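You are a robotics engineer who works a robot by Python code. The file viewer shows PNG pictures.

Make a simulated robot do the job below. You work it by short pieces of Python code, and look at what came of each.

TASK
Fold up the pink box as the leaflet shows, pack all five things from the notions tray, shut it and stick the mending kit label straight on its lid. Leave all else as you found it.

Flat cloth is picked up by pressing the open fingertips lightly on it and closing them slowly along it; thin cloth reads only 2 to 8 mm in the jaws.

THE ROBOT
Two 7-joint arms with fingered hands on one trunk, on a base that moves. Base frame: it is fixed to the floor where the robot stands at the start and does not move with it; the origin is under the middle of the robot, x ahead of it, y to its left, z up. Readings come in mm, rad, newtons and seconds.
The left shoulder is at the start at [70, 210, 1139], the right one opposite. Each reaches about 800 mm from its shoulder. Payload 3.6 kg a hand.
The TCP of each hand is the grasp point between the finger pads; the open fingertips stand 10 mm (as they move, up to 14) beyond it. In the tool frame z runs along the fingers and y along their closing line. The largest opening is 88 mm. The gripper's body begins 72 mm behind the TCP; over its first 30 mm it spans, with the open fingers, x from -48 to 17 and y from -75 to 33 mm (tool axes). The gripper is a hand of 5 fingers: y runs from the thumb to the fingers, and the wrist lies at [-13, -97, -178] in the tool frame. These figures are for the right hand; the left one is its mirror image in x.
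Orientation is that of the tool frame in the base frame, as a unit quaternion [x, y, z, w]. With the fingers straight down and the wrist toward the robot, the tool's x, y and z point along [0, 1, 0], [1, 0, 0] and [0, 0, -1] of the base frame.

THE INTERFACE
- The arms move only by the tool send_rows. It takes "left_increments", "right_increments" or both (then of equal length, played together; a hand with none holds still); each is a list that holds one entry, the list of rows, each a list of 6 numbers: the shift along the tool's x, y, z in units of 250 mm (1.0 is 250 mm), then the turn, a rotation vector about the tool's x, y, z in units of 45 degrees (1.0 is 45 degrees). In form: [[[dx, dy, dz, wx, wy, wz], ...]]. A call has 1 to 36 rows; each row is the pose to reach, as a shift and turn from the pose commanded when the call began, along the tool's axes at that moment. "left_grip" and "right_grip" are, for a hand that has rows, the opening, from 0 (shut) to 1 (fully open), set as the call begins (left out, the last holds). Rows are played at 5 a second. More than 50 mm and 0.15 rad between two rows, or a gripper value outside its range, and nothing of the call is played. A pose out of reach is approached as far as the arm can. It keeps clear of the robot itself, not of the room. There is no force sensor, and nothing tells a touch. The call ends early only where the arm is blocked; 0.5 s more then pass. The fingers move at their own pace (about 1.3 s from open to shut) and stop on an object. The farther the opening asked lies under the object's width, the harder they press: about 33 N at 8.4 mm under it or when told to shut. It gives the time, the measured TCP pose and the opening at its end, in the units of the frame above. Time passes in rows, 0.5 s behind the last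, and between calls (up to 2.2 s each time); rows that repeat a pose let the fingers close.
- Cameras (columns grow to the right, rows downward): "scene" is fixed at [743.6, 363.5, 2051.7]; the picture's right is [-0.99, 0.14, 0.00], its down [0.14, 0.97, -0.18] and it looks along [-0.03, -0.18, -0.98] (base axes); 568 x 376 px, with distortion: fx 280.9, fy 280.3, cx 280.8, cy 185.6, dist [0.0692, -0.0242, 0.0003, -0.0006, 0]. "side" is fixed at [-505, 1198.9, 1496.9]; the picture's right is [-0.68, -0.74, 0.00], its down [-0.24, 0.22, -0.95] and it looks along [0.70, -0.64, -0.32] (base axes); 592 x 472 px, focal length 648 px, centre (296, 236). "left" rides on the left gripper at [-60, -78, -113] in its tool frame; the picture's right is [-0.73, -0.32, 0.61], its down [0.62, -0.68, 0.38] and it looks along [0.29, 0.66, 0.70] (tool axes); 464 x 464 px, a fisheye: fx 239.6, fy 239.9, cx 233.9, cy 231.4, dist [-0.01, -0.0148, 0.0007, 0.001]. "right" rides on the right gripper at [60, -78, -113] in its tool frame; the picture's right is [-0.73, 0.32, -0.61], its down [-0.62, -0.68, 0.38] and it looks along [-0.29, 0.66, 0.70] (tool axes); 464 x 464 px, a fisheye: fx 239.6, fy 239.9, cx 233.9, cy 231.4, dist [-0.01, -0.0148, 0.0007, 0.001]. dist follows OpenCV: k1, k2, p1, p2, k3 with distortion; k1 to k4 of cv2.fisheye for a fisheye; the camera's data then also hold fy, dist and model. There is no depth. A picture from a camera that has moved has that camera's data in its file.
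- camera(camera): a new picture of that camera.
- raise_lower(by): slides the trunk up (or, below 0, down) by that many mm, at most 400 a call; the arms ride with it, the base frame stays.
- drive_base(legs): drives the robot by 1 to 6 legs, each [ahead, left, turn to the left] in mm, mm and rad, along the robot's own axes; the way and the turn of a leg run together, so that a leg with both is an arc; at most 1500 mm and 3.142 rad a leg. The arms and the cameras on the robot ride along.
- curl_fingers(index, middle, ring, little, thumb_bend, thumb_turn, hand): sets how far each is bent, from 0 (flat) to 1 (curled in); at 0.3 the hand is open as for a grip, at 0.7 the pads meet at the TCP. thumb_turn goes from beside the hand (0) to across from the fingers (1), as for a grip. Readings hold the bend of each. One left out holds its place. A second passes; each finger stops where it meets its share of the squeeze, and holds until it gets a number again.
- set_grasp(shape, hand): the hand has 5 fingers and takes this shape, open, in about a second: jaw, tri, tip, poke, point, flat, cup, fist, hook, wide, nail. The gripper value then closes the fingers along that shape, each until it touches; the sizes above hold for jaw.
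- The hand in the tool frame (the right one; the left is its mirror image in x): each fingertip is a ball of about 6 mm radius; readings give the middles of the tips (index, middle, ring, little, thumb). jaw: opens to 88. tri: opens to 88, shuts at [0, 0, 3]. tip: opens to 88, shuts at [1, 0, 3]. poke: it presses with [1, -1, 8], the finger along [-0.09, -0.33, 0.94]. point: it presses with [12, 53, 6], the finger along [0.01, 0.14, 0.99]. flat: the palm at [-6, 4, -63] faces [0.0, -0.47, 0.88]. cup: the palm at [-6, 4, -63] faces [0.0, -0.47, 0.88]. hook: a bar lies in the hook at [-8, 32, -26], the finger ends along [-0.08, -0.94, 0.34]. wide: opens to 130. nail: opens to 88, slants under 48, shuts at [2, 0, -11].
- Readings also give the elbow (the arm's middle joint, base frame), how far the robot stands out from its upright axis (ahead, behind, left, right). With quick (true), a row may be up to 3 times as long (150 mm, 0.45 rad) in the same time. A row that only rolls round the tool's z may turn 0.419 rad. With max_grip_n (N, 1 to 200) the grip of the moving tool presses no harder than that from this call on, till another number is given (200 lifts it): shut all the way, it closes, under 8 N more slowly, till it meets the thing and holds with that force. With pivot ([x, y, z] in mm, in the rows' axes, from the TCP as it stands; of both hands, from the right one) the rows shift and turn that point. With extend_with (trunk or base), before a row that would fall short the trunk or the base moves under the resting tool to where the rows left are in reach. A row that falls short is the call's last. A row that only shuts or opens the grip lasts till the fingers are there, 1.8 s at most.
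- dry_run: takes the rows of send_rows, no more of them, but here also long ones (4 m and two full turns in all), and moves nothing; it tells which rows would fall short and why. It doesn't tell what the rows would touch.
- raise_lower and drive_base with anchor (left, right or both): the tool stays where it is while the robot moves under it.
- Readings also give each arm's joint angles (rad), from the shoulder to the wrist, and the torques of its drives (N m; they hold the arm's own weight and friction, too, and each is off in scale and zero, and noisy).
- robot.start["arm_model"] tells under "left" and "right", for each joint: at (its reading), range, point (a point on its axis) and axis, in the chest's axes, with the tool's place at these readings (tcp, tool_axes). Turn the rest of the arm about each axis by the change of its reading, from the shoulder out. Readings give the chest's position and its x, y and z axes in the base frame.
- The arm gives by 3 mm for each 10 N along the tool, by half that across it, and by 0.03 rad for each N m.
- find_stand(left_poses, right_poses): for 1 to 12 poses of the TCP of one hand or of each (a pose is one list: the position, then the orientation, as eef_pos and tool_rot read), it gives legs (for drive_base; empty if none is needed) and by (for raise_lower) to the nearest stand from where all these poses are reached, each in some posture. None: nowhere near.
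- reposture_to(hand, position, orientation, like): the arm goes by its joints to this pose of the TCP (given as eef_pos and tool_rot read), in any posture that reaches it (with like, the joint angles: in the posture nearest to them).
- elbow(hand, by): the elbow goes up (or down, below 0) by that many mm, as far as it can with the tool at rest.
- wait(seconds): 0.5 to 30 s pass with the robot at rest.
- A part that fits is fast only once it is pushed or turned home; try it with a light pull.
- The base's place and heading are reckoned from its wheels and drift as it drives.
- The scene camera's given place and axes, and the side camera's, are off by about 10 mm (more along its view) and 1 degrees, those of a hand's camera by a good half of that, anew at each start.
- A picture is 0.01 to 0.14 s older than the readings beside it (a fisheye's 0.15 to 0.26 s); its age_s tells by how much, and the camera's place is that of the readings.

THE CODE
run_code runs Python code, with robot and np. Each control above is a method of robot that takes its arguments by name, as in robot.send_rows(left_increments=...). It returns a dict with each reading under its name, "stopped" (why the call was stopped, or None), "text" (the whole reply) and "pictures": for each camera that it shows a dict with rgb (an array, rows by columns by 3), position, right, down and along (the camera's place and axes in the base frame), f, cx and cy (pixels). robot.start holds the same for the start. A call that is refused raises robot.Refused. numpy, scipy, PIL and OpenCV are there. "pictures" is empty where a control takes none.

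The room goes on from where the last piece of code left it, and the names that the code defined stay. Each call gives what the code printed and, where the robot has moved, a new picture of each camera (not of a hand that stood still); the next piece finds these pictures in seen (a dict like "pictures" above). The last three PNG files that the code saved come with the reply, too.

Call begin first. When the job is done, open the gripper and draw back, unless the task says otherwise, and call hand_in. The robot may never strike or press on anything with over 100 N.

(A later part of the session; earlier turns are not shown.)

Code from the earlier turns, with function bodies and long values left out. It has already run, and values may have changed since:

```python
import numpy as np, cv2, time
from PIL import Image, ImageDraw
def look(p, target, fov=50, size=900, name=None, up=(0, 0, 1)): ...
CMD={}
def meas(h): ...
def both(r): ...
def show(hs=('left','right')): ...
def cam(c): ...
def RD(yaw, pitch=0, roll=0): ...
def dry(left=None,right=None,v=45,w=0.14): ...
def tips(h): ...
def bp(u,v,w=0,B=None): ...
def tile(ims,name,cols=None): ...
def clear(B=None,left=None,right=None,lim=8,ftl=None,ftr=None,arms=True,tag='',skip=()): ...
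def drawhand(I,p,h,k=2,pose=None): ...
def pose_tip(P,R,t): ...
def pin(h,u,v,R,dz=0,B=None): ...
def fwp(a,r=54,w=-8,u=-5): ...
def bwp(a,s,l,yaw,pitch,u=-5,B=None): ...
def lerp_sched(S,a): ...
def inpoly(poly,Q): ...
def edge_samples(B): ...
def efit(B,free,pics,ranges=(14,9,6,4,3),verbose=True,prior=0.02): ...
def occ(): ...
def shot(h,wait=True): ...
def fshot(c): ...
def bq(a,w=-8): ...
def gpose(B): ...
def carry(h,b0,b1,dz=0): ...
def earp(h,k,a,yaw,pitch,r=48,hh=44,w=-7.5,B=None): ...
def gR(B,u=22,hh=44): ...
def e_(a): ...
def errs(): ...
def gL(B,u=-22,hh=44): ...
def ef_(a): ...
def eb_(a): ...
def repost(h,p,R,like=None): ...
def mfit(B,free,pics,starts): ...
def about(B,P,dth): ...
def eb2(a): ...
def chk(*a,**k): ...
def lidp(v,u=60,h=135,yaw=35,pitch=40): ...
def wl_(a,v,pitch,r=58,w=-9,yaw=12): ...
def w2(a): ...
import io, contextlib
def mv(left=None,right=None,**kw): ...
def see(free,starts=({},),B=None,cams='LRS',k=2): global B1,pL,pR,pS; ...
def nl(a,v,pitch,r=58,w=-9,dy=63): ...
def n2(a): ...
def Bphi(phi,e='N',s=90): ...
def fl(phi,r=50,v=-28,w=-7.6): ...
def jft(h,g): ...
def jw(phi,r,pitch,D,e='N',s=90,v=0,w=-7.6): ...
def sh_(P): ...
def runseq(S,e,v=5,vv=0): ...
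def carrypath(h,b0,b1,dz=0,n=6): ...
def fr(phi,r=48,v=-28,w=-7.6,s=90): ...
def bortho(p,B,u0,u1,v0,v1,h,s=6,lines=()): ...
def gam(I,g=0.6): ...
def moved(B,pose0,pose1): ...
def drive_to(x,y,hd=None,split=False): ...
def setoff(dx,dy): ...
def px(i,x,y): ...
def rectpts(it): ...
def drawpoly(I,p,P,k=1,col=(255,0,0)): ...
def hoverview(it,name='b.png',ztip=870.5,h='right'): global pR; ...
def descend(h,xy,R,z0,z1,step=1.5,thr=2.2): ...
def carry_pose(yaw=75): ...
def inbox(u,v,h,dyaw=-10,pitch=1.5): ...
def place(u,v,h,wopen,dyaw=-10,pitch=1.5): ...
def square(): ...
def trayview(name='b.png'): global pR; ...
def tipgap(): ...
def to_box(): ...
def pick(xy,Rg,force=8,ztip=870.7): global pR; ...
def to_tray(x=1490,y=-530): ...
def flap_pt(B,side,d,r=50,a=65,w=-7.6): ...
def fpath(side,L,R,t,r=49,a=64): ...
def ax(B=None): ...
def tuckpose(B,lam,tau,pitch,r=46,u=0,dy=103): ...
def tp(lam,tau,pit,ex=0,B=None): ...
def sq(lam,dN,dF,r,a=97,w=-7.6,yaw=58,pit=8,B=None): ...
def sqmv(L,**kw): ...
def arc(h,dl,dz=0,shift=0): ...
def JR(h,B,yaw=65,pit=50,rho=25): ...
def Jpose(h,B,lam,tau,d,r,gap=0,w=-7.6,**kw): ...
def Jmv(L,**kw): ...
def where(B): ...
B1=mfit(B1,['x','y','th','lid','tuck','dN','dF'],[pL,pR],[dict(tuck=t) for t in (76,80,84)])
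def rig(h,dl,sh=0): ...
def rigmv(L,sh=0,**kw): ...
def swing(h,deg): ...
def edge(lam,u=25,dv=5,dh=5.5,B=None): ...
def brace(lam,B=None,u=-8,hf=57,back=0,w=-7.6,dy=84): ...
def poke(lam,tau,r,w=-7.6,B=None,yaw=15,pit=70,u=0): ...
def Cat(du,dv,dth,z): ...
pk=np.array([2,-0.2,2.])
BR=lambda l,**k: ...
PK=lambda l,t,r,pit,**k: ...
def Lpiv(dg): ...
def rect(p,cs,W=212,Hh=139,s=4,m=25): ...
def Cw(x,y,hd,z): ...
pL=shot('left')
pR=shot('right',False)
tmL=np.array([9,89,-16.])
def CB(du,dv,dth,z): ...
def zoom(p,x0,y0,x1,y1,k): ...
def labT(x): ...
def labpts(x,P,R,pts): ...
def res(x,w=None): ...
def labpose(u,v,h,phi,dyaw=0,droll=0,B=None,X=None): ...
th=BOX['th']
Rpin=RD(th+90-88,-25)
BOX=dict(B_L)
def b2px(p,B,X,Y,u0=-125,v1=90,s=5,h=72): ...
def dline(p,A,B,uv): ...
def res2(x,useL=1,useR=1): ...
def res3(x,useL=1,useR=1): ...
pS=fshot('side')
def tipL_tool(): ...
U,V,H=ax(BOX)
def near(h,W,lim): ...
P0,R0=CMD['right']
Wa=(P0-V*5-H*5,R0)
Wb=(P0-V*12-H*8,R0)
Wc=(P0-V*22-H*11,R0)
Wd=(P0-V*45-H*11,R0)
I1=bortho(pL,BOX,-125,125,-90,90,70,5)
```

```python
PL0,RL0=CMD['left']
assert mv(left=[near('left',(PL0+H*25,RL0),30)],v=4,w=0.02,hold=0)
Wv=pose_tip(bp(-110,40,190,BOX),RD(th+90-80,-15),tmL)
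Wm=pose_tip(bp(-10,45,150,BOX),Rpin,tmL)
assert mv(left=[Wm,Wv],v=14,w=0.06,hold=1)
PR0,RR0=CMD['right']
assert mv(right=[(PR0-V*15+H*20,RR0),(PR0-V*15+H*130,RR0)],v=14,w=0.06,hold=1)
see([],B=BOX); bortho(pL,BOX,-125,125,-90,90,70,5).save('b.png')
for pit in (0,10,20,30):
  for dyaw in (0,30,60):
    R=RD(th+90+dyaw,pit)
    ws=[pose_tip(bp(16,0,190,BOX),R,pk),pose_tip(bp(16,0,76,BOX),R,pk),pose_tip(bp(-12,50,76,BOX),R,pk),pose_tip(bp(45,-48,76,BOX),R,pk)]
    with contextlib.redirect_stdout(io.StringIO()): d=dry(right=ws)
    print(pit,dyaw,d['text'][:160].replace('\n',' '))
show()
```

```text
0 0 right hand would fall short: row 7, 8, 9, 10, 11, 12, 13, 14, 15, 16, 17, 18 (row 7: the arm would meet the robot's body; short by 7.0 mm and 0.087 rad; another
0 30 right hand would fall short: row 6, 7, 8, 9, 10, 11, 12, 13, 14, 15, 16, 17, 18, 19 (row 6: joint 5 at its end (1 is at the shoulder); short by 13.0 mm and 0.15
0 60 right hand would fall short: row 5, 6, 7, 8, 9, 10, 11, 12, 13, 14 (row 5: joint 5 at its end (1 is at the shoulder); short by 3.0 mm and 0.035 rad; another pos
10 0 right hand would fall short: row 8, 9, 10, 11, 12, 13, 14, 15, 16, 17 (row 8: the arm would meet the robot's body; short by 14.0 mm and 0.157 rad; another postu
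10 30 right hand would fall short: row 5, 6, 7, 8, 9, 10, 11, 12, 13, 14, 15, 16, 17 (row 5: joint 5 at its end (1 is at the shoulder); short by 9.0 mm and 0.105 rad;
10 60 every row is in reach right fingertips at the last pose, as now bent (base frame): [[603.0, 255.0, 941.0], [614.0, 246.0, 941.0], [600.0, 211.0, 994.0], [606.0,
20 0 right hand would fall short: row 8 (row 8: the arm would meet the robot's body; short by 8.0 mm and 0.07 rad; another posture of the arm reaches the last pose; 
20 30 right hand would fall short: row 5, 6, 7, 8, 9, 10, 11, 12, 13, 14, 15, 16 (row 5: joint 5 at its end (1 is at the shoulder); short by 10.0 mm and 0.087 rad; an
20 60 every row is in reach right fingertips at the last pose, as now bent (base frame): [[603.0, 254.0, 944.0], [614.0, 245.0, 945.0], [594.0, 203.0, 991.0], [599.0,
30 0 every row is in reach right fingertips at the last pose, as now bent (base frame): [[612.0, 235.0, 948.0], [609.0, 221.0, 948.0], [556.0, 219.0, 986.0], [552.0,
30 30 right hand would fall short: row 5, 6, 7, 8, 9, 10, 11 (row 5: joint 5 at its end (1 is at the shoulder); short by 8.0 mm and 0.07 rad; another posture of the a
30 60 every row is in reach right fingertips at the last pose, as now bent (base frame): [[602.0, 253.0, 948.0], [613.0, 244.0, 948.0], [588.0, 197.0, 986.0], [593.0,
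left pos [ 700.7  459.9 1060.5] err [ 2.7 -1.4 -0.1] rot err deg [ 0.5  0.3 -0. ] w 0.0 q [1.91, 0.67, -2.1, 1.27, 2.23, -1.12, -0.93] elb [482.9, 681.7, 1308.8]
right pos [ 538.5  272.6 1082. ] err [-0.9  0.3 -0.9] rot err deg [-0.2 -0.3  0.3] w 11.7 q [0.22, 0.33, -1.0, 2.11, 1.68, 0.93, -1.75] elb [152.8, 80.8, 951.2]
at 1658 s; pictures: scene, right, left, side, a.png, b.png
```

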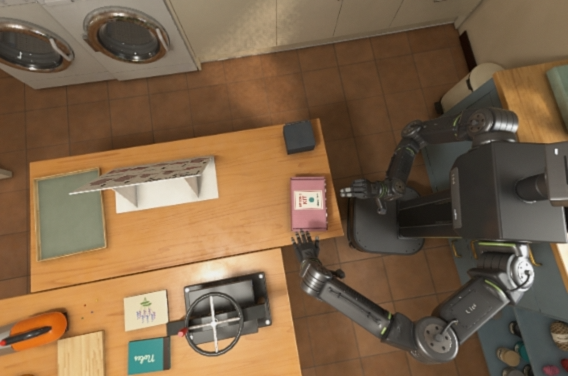

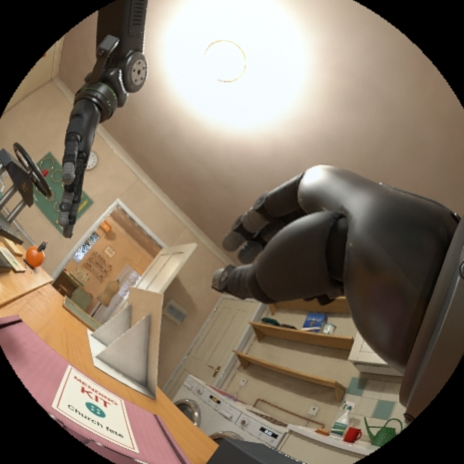

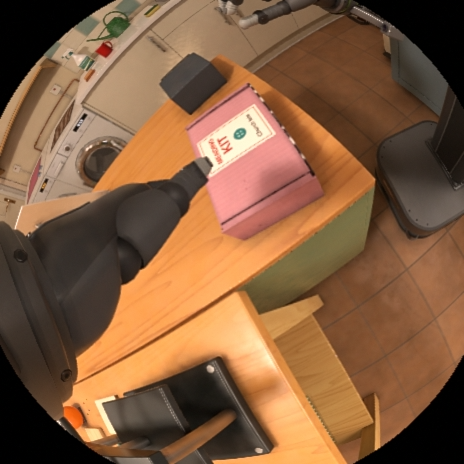

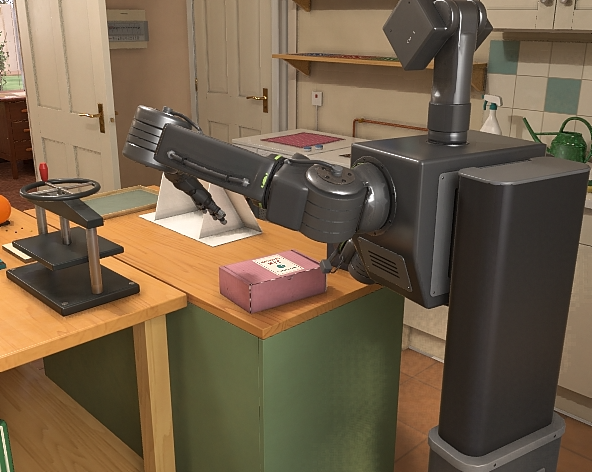

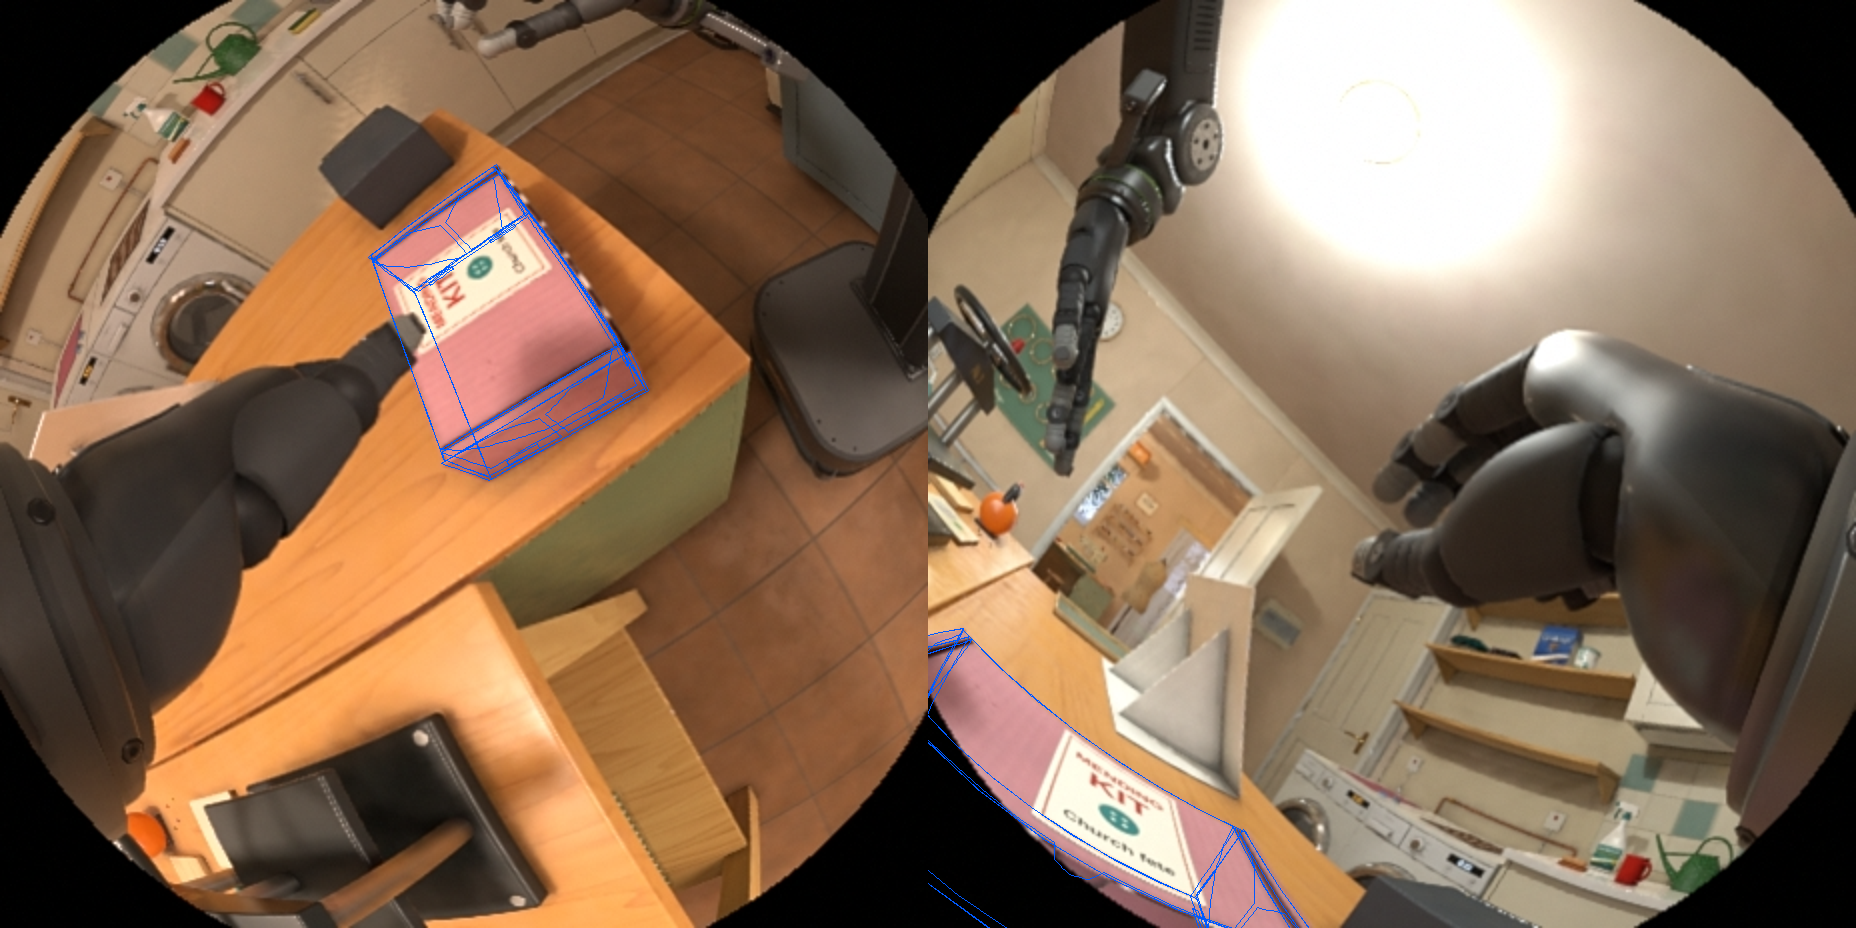

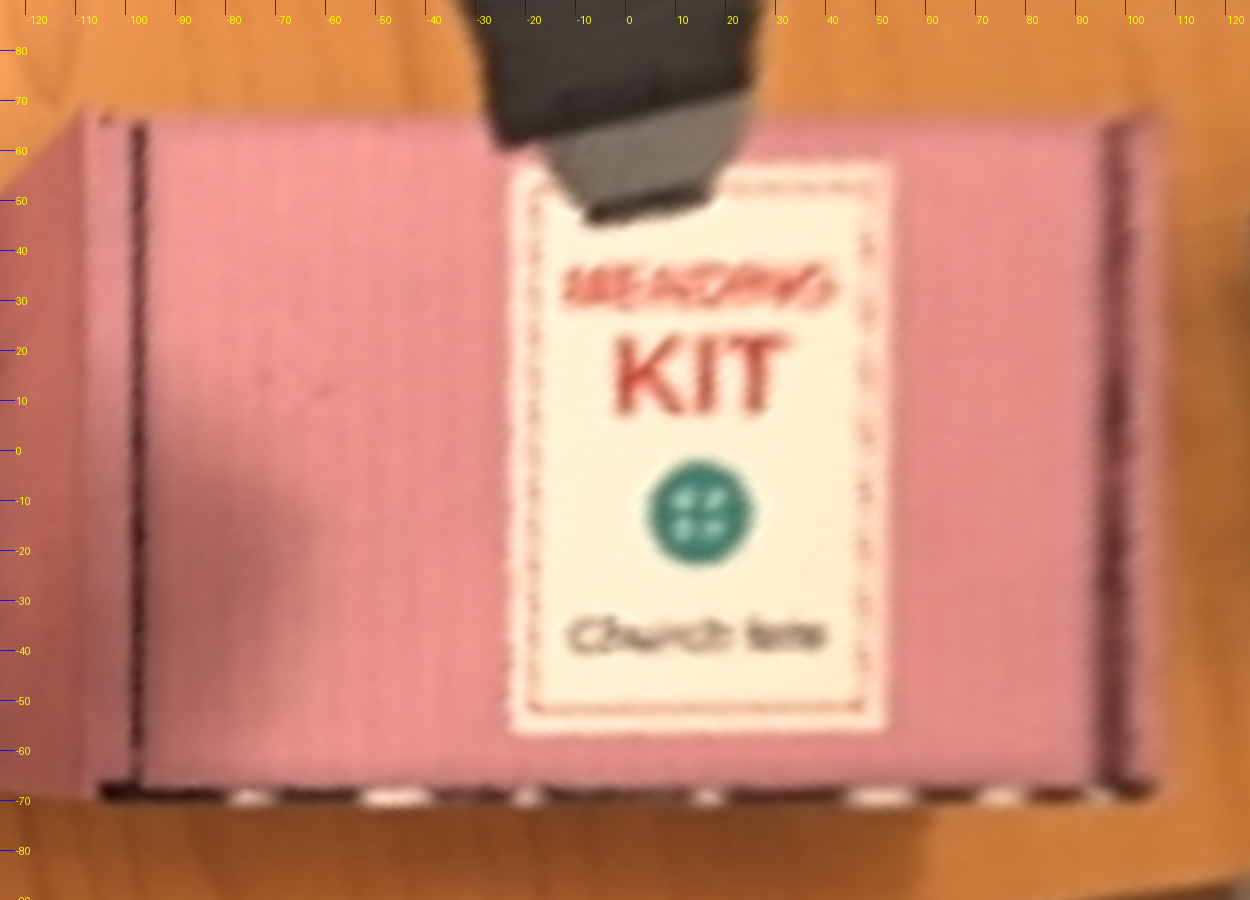

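```python
r=robot.set_grasp(shape='poke',hand='right'); both(r)
r=robot.wait(seconds=1.0); both(r); print(r['right_fingertips'],r['right_bend'])
Rp=RD(th+90+60,18)
Wp=pose_tip(bp(15,0,200,BOX),Rp,pk)
d=dry(right=[Wp])
assert mv(right=[Wp],v=12,w=0.07,hold=1,max_grip_n=200)
r=robot.wait(seconds=1.0); both(r); print(r['right_fingertips'],r['right_bend'])
print(sh_(tips('right')))
clear(BOX,right=pose_tip(bp(15,0,72,BOX),Rp,pk),lim=30)
show()
```

```text
[[2.1, -0.8, 2.5], [-7.5, -3.2, -39.2], [-21.0, -5.6, -45.5], [-31.8, -7.1, -52.0], [4.5, -3.0, -33.8]] [0.71, 0.92, 0.95, 0.96, 1.0, 1.0]
every row is in reach
right fingertips at the last pose, as now bent (base frame): [[644.0, 256.0, 1063.0], [642.0, 238.0, 1102.0], [649.0, 226.0, 1107.0], [656.0, 217.0, 1113.0], [633.0, 248.0, 1097.0]]
[[1.7, -0.9, 2.7], [-7.5, -3.2, -39.2], [-21.0, -5.6, -45.5], [-31.8, -7.1, -52.0], [4.5, -3.0, -33.8]] [0.71, 0.92, 0.95, 0.96, 1.0, 1.0]
[[ 15.8  -0.1 200.1]
 [ 33.5   0.6 239.2]
 [ 43.8  10.2 244.4]
 [ 52.2  17.9 250.1]
 [ 25.9  -8.9 234.2]]
 hands 128 (mdT/md1) R-lid:ixT=-5,ix3=3,ix2=11
left pos [ 700.3  459.7 1060.6] err [0. 0. 0.] rot err deg [0. 0. 0.] w 0.0 q [1.91, 0.67, -2.1, 1.28, 2.23, -1.12, -0.92] elb [485.7, 684.5, 1311.5]
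right pos [ 644.8  253.9 1065.9] err [0. 0. 0.] rot err deg [0. 0. 0.] w 0.0 q [1.94, 0.46, -2.23, 1.57, 2.76, -0.24, -0.92] elb [330.7, -6.6, 1323.9]
at 1666 s; pictures: scene, right, side
```

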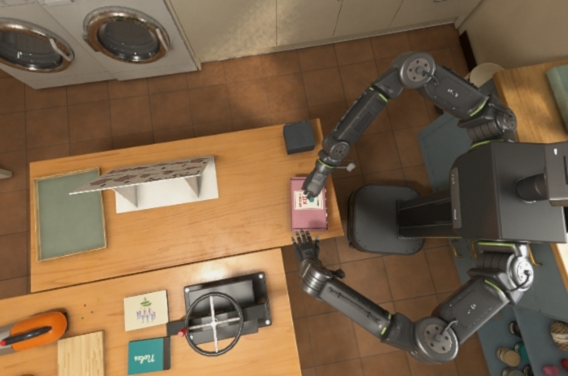

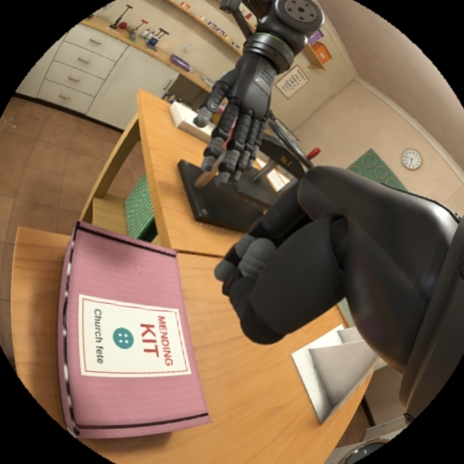

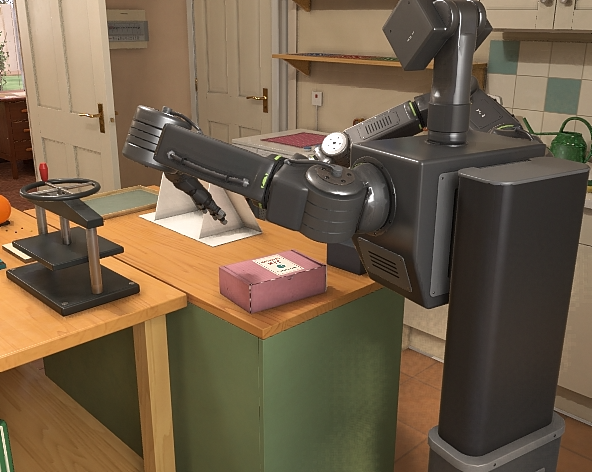

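```python
def rd():
    r=robot.wait(seconds=0.5); both(r); return r
def press_steps(u,v,hs,R=None,hover=84):
    R=R or Rp
    assert mv(right=[near('right',pose_tip(bp(u,v,hover,BOX),R,pk),140)],v=8,w=0.05,hold=1)
    r=rd(); T0=np.array(r['right_joint torques'])
    for h in hs:
        assert mv(right=[near('right',pose_tip(bp(u,v,h,BOX),R,pk),12)],v=2,w=0.02,hold=1)
        r=rd(); P,Rr=meas('right')
        print(h,'tip',sh_(tips('right'))[0],'tcp err',P-CMD['right'][0],'ft',r['right_fingertips'][0],'dT',np.round(np.array(r['right_joint torques'])-T0,2))
press_steps(15,3,(80,77,75,73))
see(['lid'],[{'lid':90},{'lid':92},{'lid':94}],B=BOX,cams='LR')
tile([Image.fromarray(look(pR,bp(15,-10,70,BOX),fov=80,size=900)['rgb']),zoom(pS,215,225,335,320,7)],'b.png')
```

```text
80 tip [14.7  3.4 78.3] tcp err [0. 0. 0.] ft [1.7, -0.9, 2.7] dT [-0.6  0.4 -0.5 -0.   0.   0.   0. ]
77 tip [17.4  1.9 76.8] tcp err [0. 0. 0.] ft [1.7, -0.9, 2.7] dT [-0.4  0.3 -0.4  0.  -0.   0.   0. ]
75 tip [14.2  4.9 75. ] tcp err [0. 0. 0.] ft [1.7, -0.9, 2.7] dT [-0.8  0.7 -0.6 -0.  -0.   0.1  0. ]
73 tip [15.   2.4 71.9] tcp err [0. 0. 0.] ft [1.6, 0.9, 2.8] dT [-2.8  0.7 -1.6 -0.  -0.2 -0.3  0. ]
{'lid': 91.5} 438.0
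at 1676 s; pictures: scene, right, side, a.png, b.png
```

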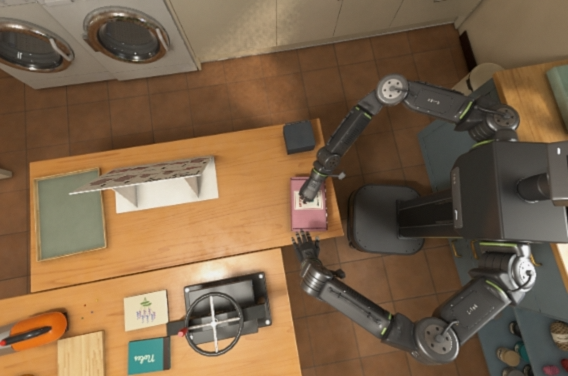

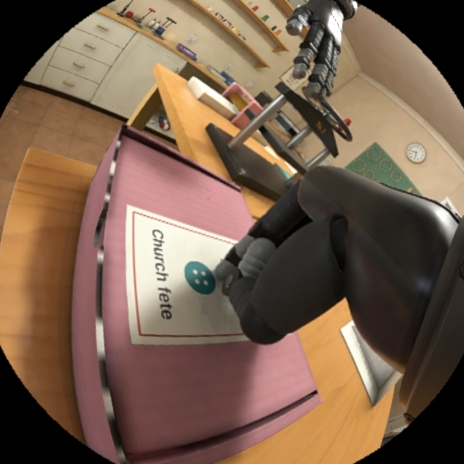

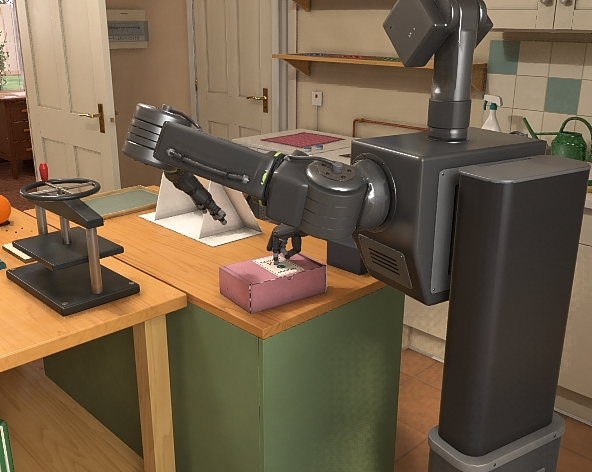

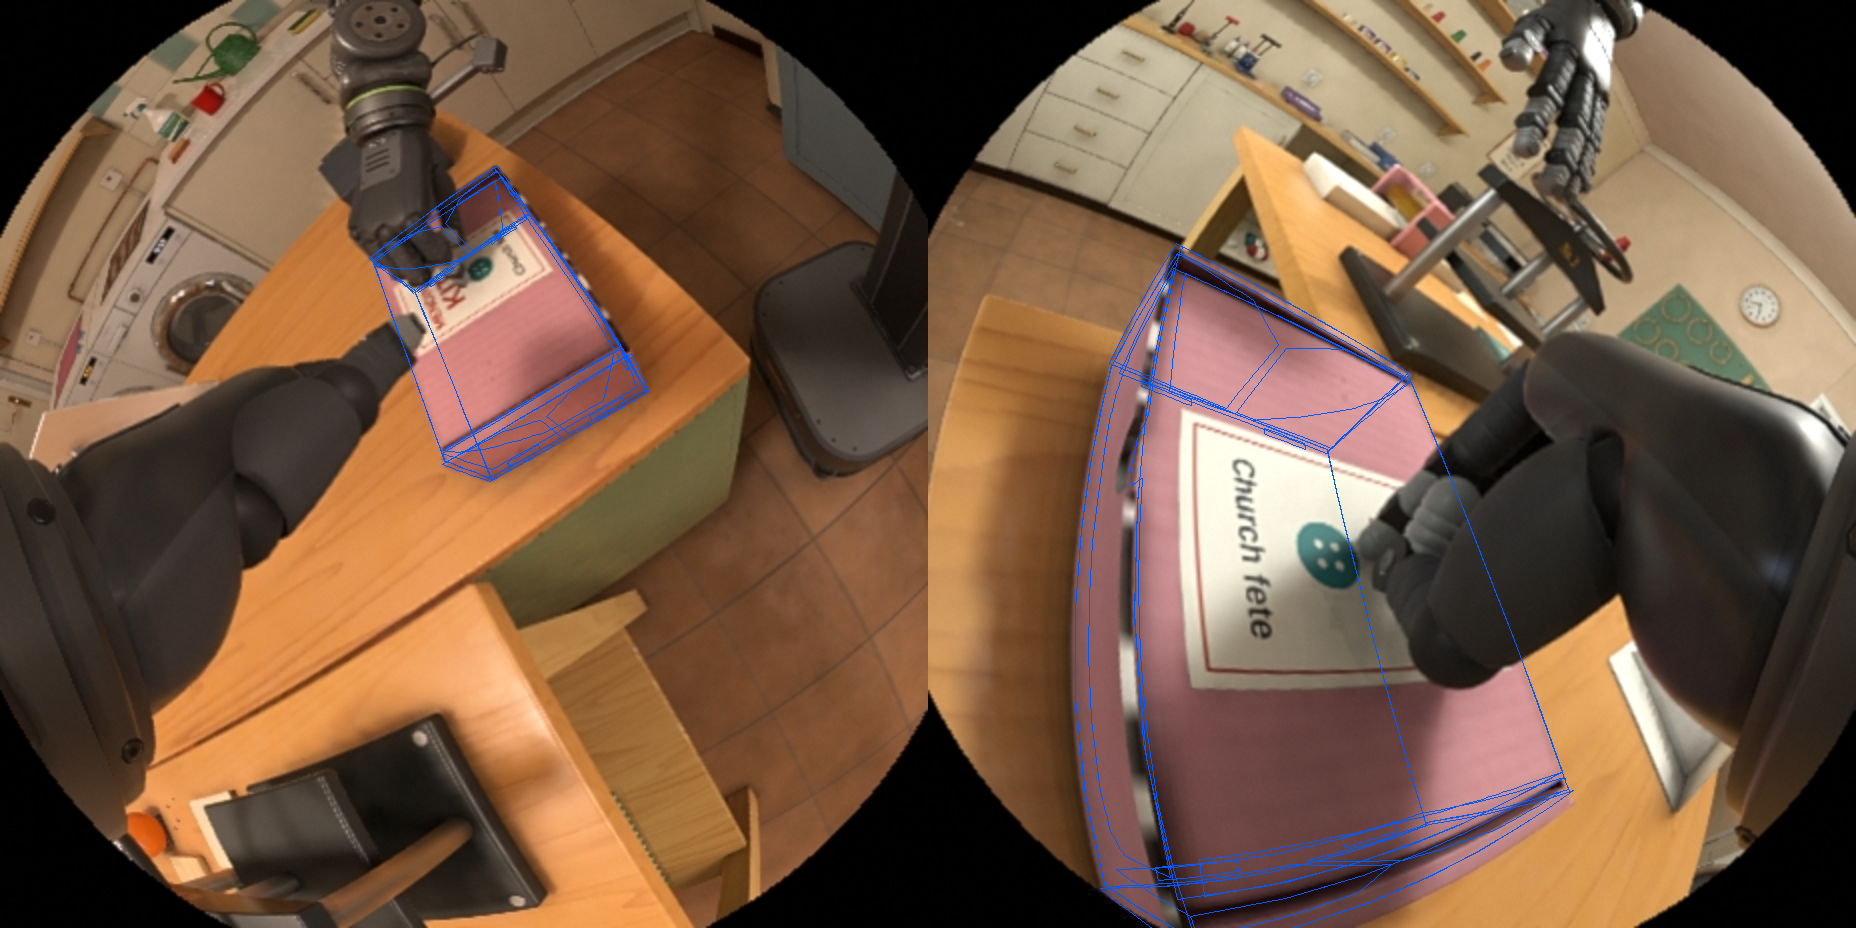

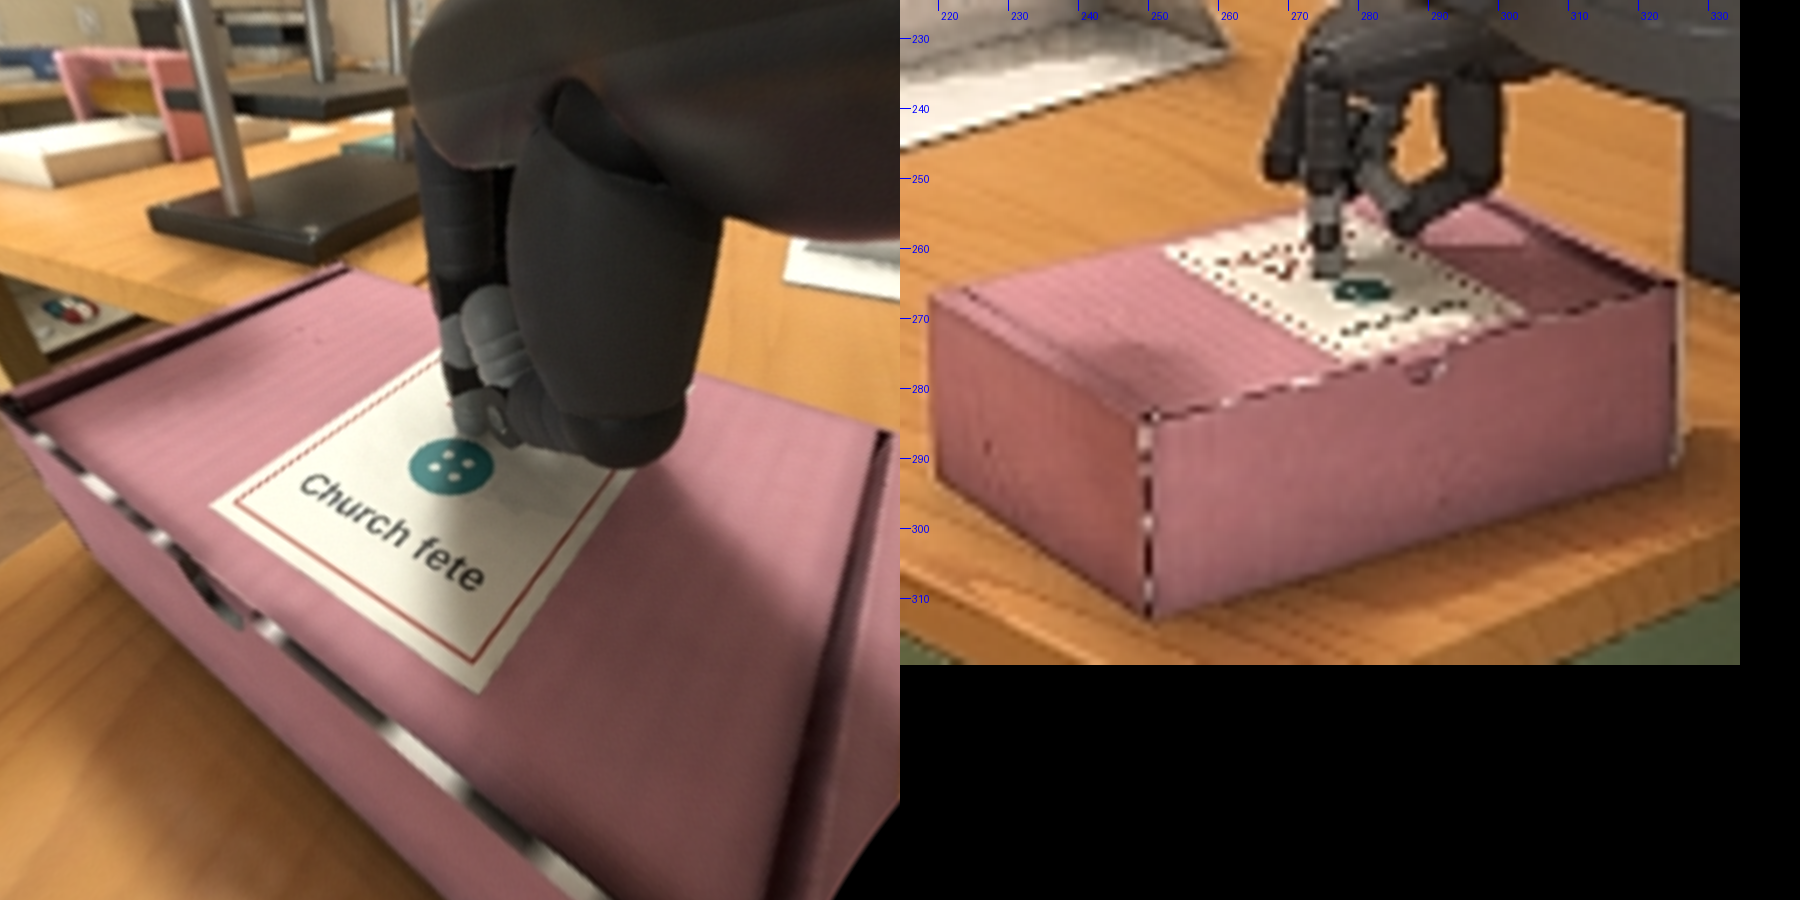

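```python
T1=np.array(rd()['right_joint torques'])
assert mv(right=[near('right',pose_tip(bp(15,3,70.5,BOX),Rp,pk),8)],v=1.5,w=0.02,hold=5)
r=rd(); print(sh_(tips('right'))[0],np.round(np.array(r['right_joint torques'])-T1,2))
pRa=shot('right',False)
assert mv(right=[near('right',pose_tip(bp(15,3,88,BOX),Rp,pk),25)],v=4,w=0.02,hold=2)
r=rd(); print(sh_(tips('right'))[0],np.round(np.array(r['right_joint torques'])-T1,2))
see(['lid'],[{'lid':90},{'lid':92},{'lid':94}],B=BOX,cams='LR')
tile([Image.fromarray(look(pRa,bp(15,-10,70,BOX),fov=80,size=900)['rgb']),Image.fromarray(look(pR,bp(15,-10,70,BOX),fov=80,size=900)['rgb'])],'b.png')
```

```text
[14.   2.7 70.1] [-1.  -0.1 -0.3 -0.2 -0.  -0.  -0. ]
[16.8  3.7 85.9] [ 1.4 -1.   2.   0.1  0.2  0.6  0.1]
{'lid': 90.3} 404.0
at 1681 s; pictures: scene, right, side, a.png, b.png
```

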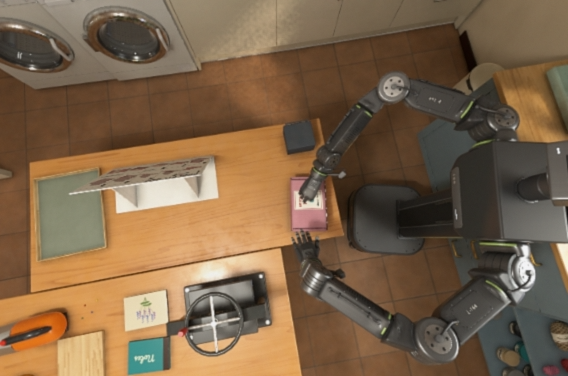

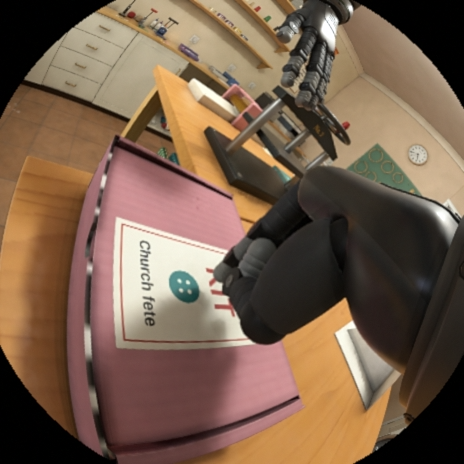

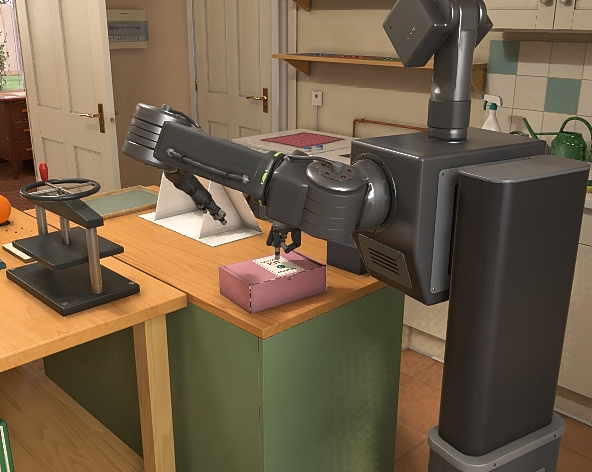

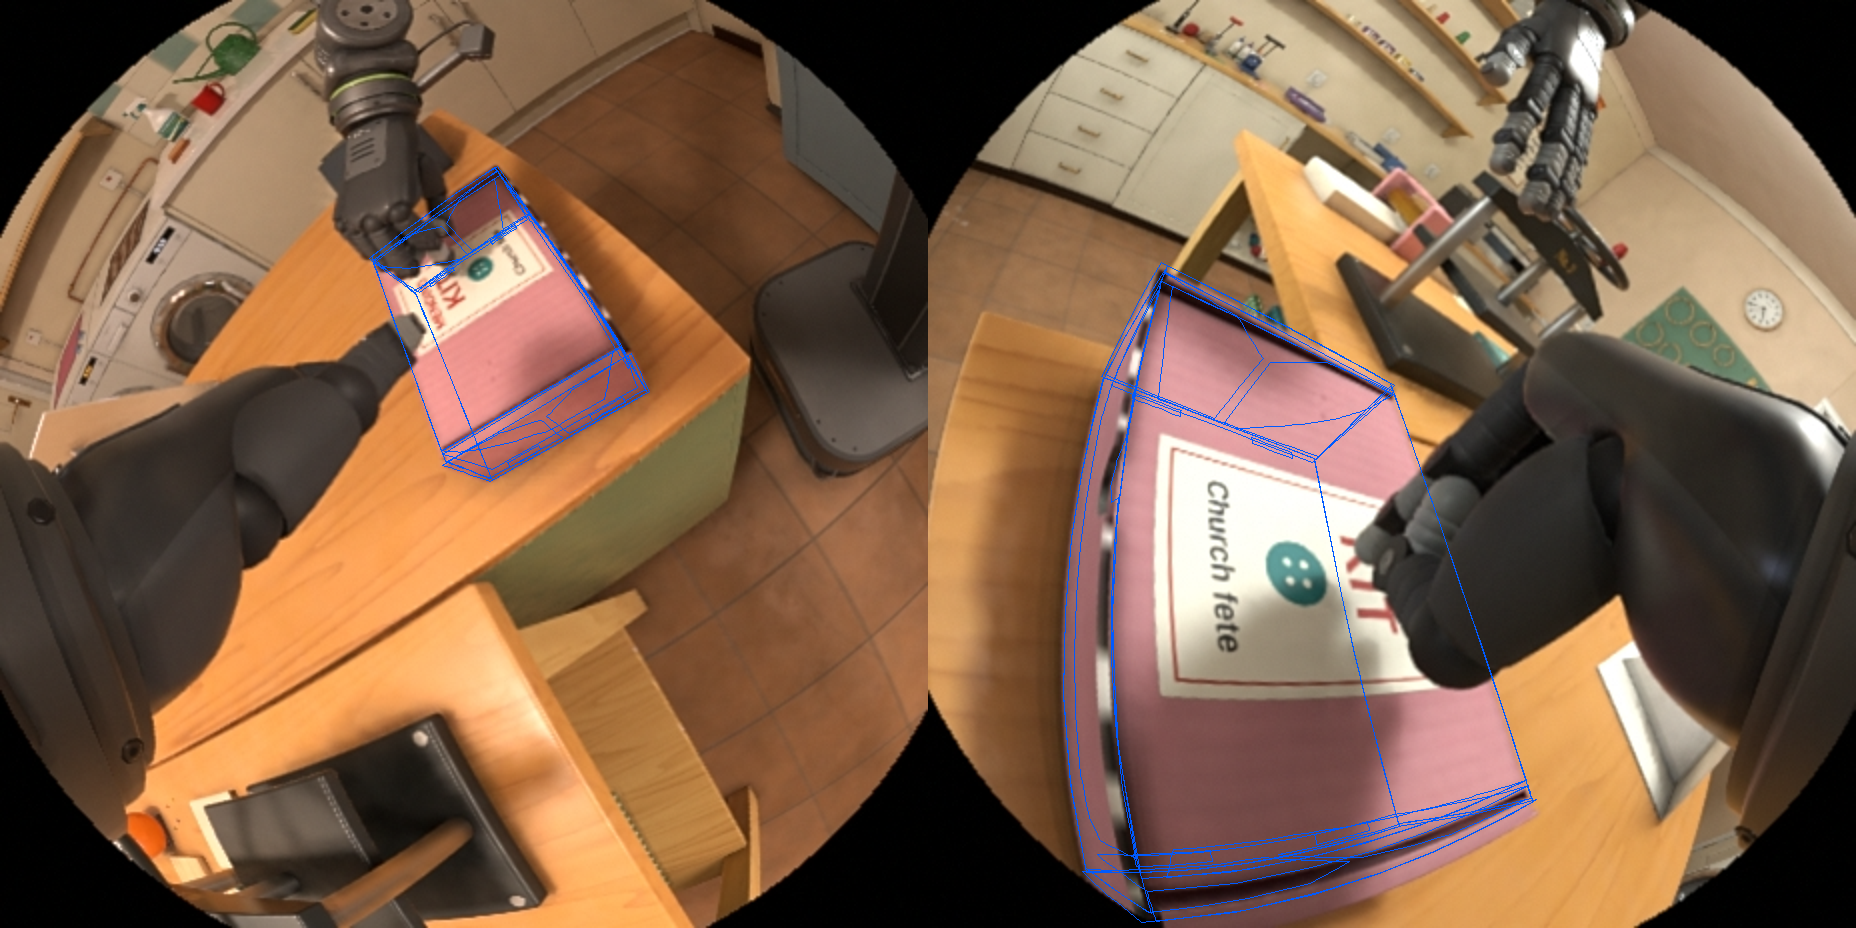

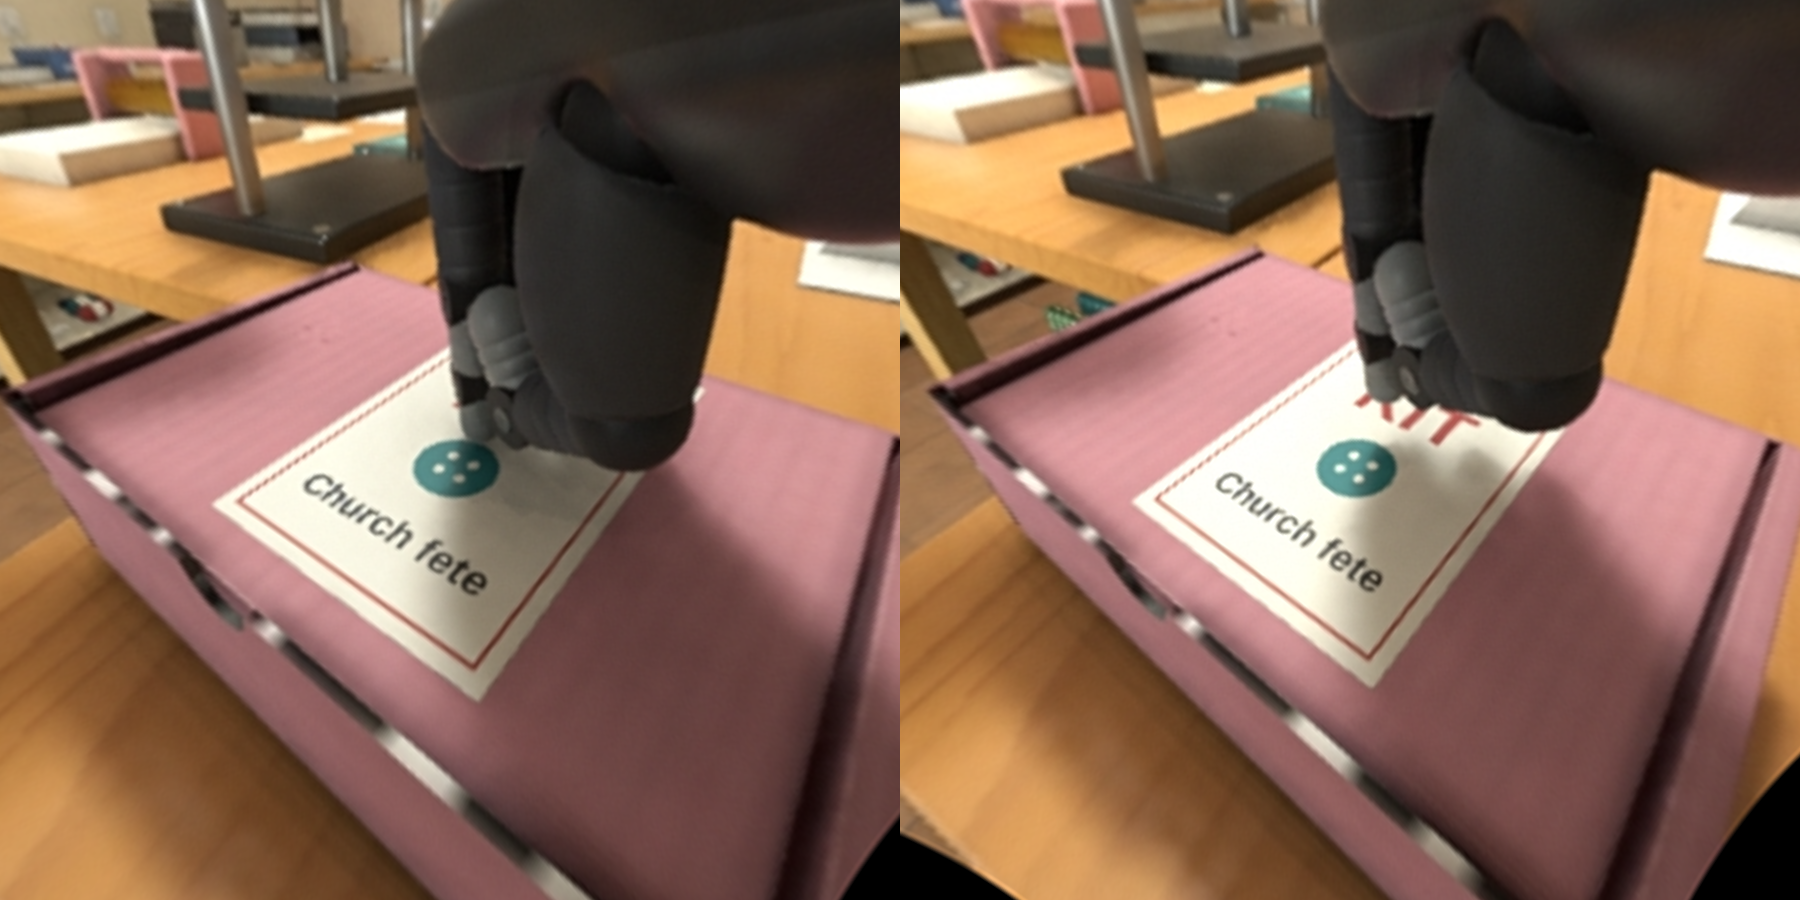

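```python
def press_pt(u,v,hc,Fmax=4.5,over=5,verbose=True):
    assert mv(right=[near('right',pose_tip(bp(u,v,hc+12,BOX),Rp,pk),120)],v=10,w=0.05,hold=0)
    assert mv(right=[near('right',pose_tip(bp(u,v,hc+4,BOX),Rp,pk),15)],v=3,w=0.02,hold=1)
    T0=np.array(rd()['right_joint torques']); out=[]
    for d in np.arange(1,over+0.1,1.3):
        assert mv(right=[near('right',pose_tip(bp(u,v,hc-d,BOX),Rp,pk),10)],v=2,w=0.02,hold=1)
        r=rd(); dT=np.array(r['right_joint torques'])-T0; F=-(dT[0]*0.55+dT[2]*0.3)/(0.55**2+0.3**2)
        out.append((round(float(sh_(tips('right'))[0,2]),1),round(float(F),1)))
        if F>Fmax: break
    rd()
    t=sh_(tips('right'))[0]
    assert mv(right=[near('right',pose_tip(bp(t[0],t[1],hc+12,BOX),Rp,pk),25)],v=5,w=0.02,hold=0)
    print((u,v),t[:2],out)
for u,v,hc in [(-11,47,76),(15,47,76),(41,47,76),(41,18,75),(15,22,75),(-11,18,75)]:
    press_pt(u,v,hc)
assert mv(right=[near('right',pose_tip(bp(15,25,120,BOX),Rp,pk),60)],v=10,w=0.02,hold=2)
see(['x','y','th','lid'],[{'lid':90},{'lid':92},{'lid':94}],B=BOX,cams='LR')
tile([bortho(pR,B1,-125,125,-90,90,69,4),Image.fromarray(look(pR,bp(15,-10,70,BOX),fov=80,size=720)['rgb'])],'b.png')
```

```text
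(-11, 47) [-12.1  47.5] [(73.7, 2.2), (72.7, 3.3), (73.2, 6.7)]
(15, 47) [14.4 47.4] [(75.6, 0.1), (73.6, 5.1)]
(41, 47) [38.8 47.3] [(75.4, 0.1), (75.5, 3.1), (73.1, 10.6)]
(41, 18) [41.9 19.3] [(72.6, 0.1), (73.6, 0.9), (73.3, 4.2), (72.5, 15.8)]
(15, 22) [14.3 23.6] [(72.3, 1.9), (73.5, 0.9), (73.5, 8.2)]
(-11, 18) [-10.6  17.7] [(74.2, 0.3), (72.4, 1.2), (73.1, 2.3), (73.0, 10.7)]
{'x': 646.7, 'y': 269.1, 'th': -100.5, 'lid': 92.2} 444.0
at 1736 s; pictures: scene, right, side, a.png, b.png
```

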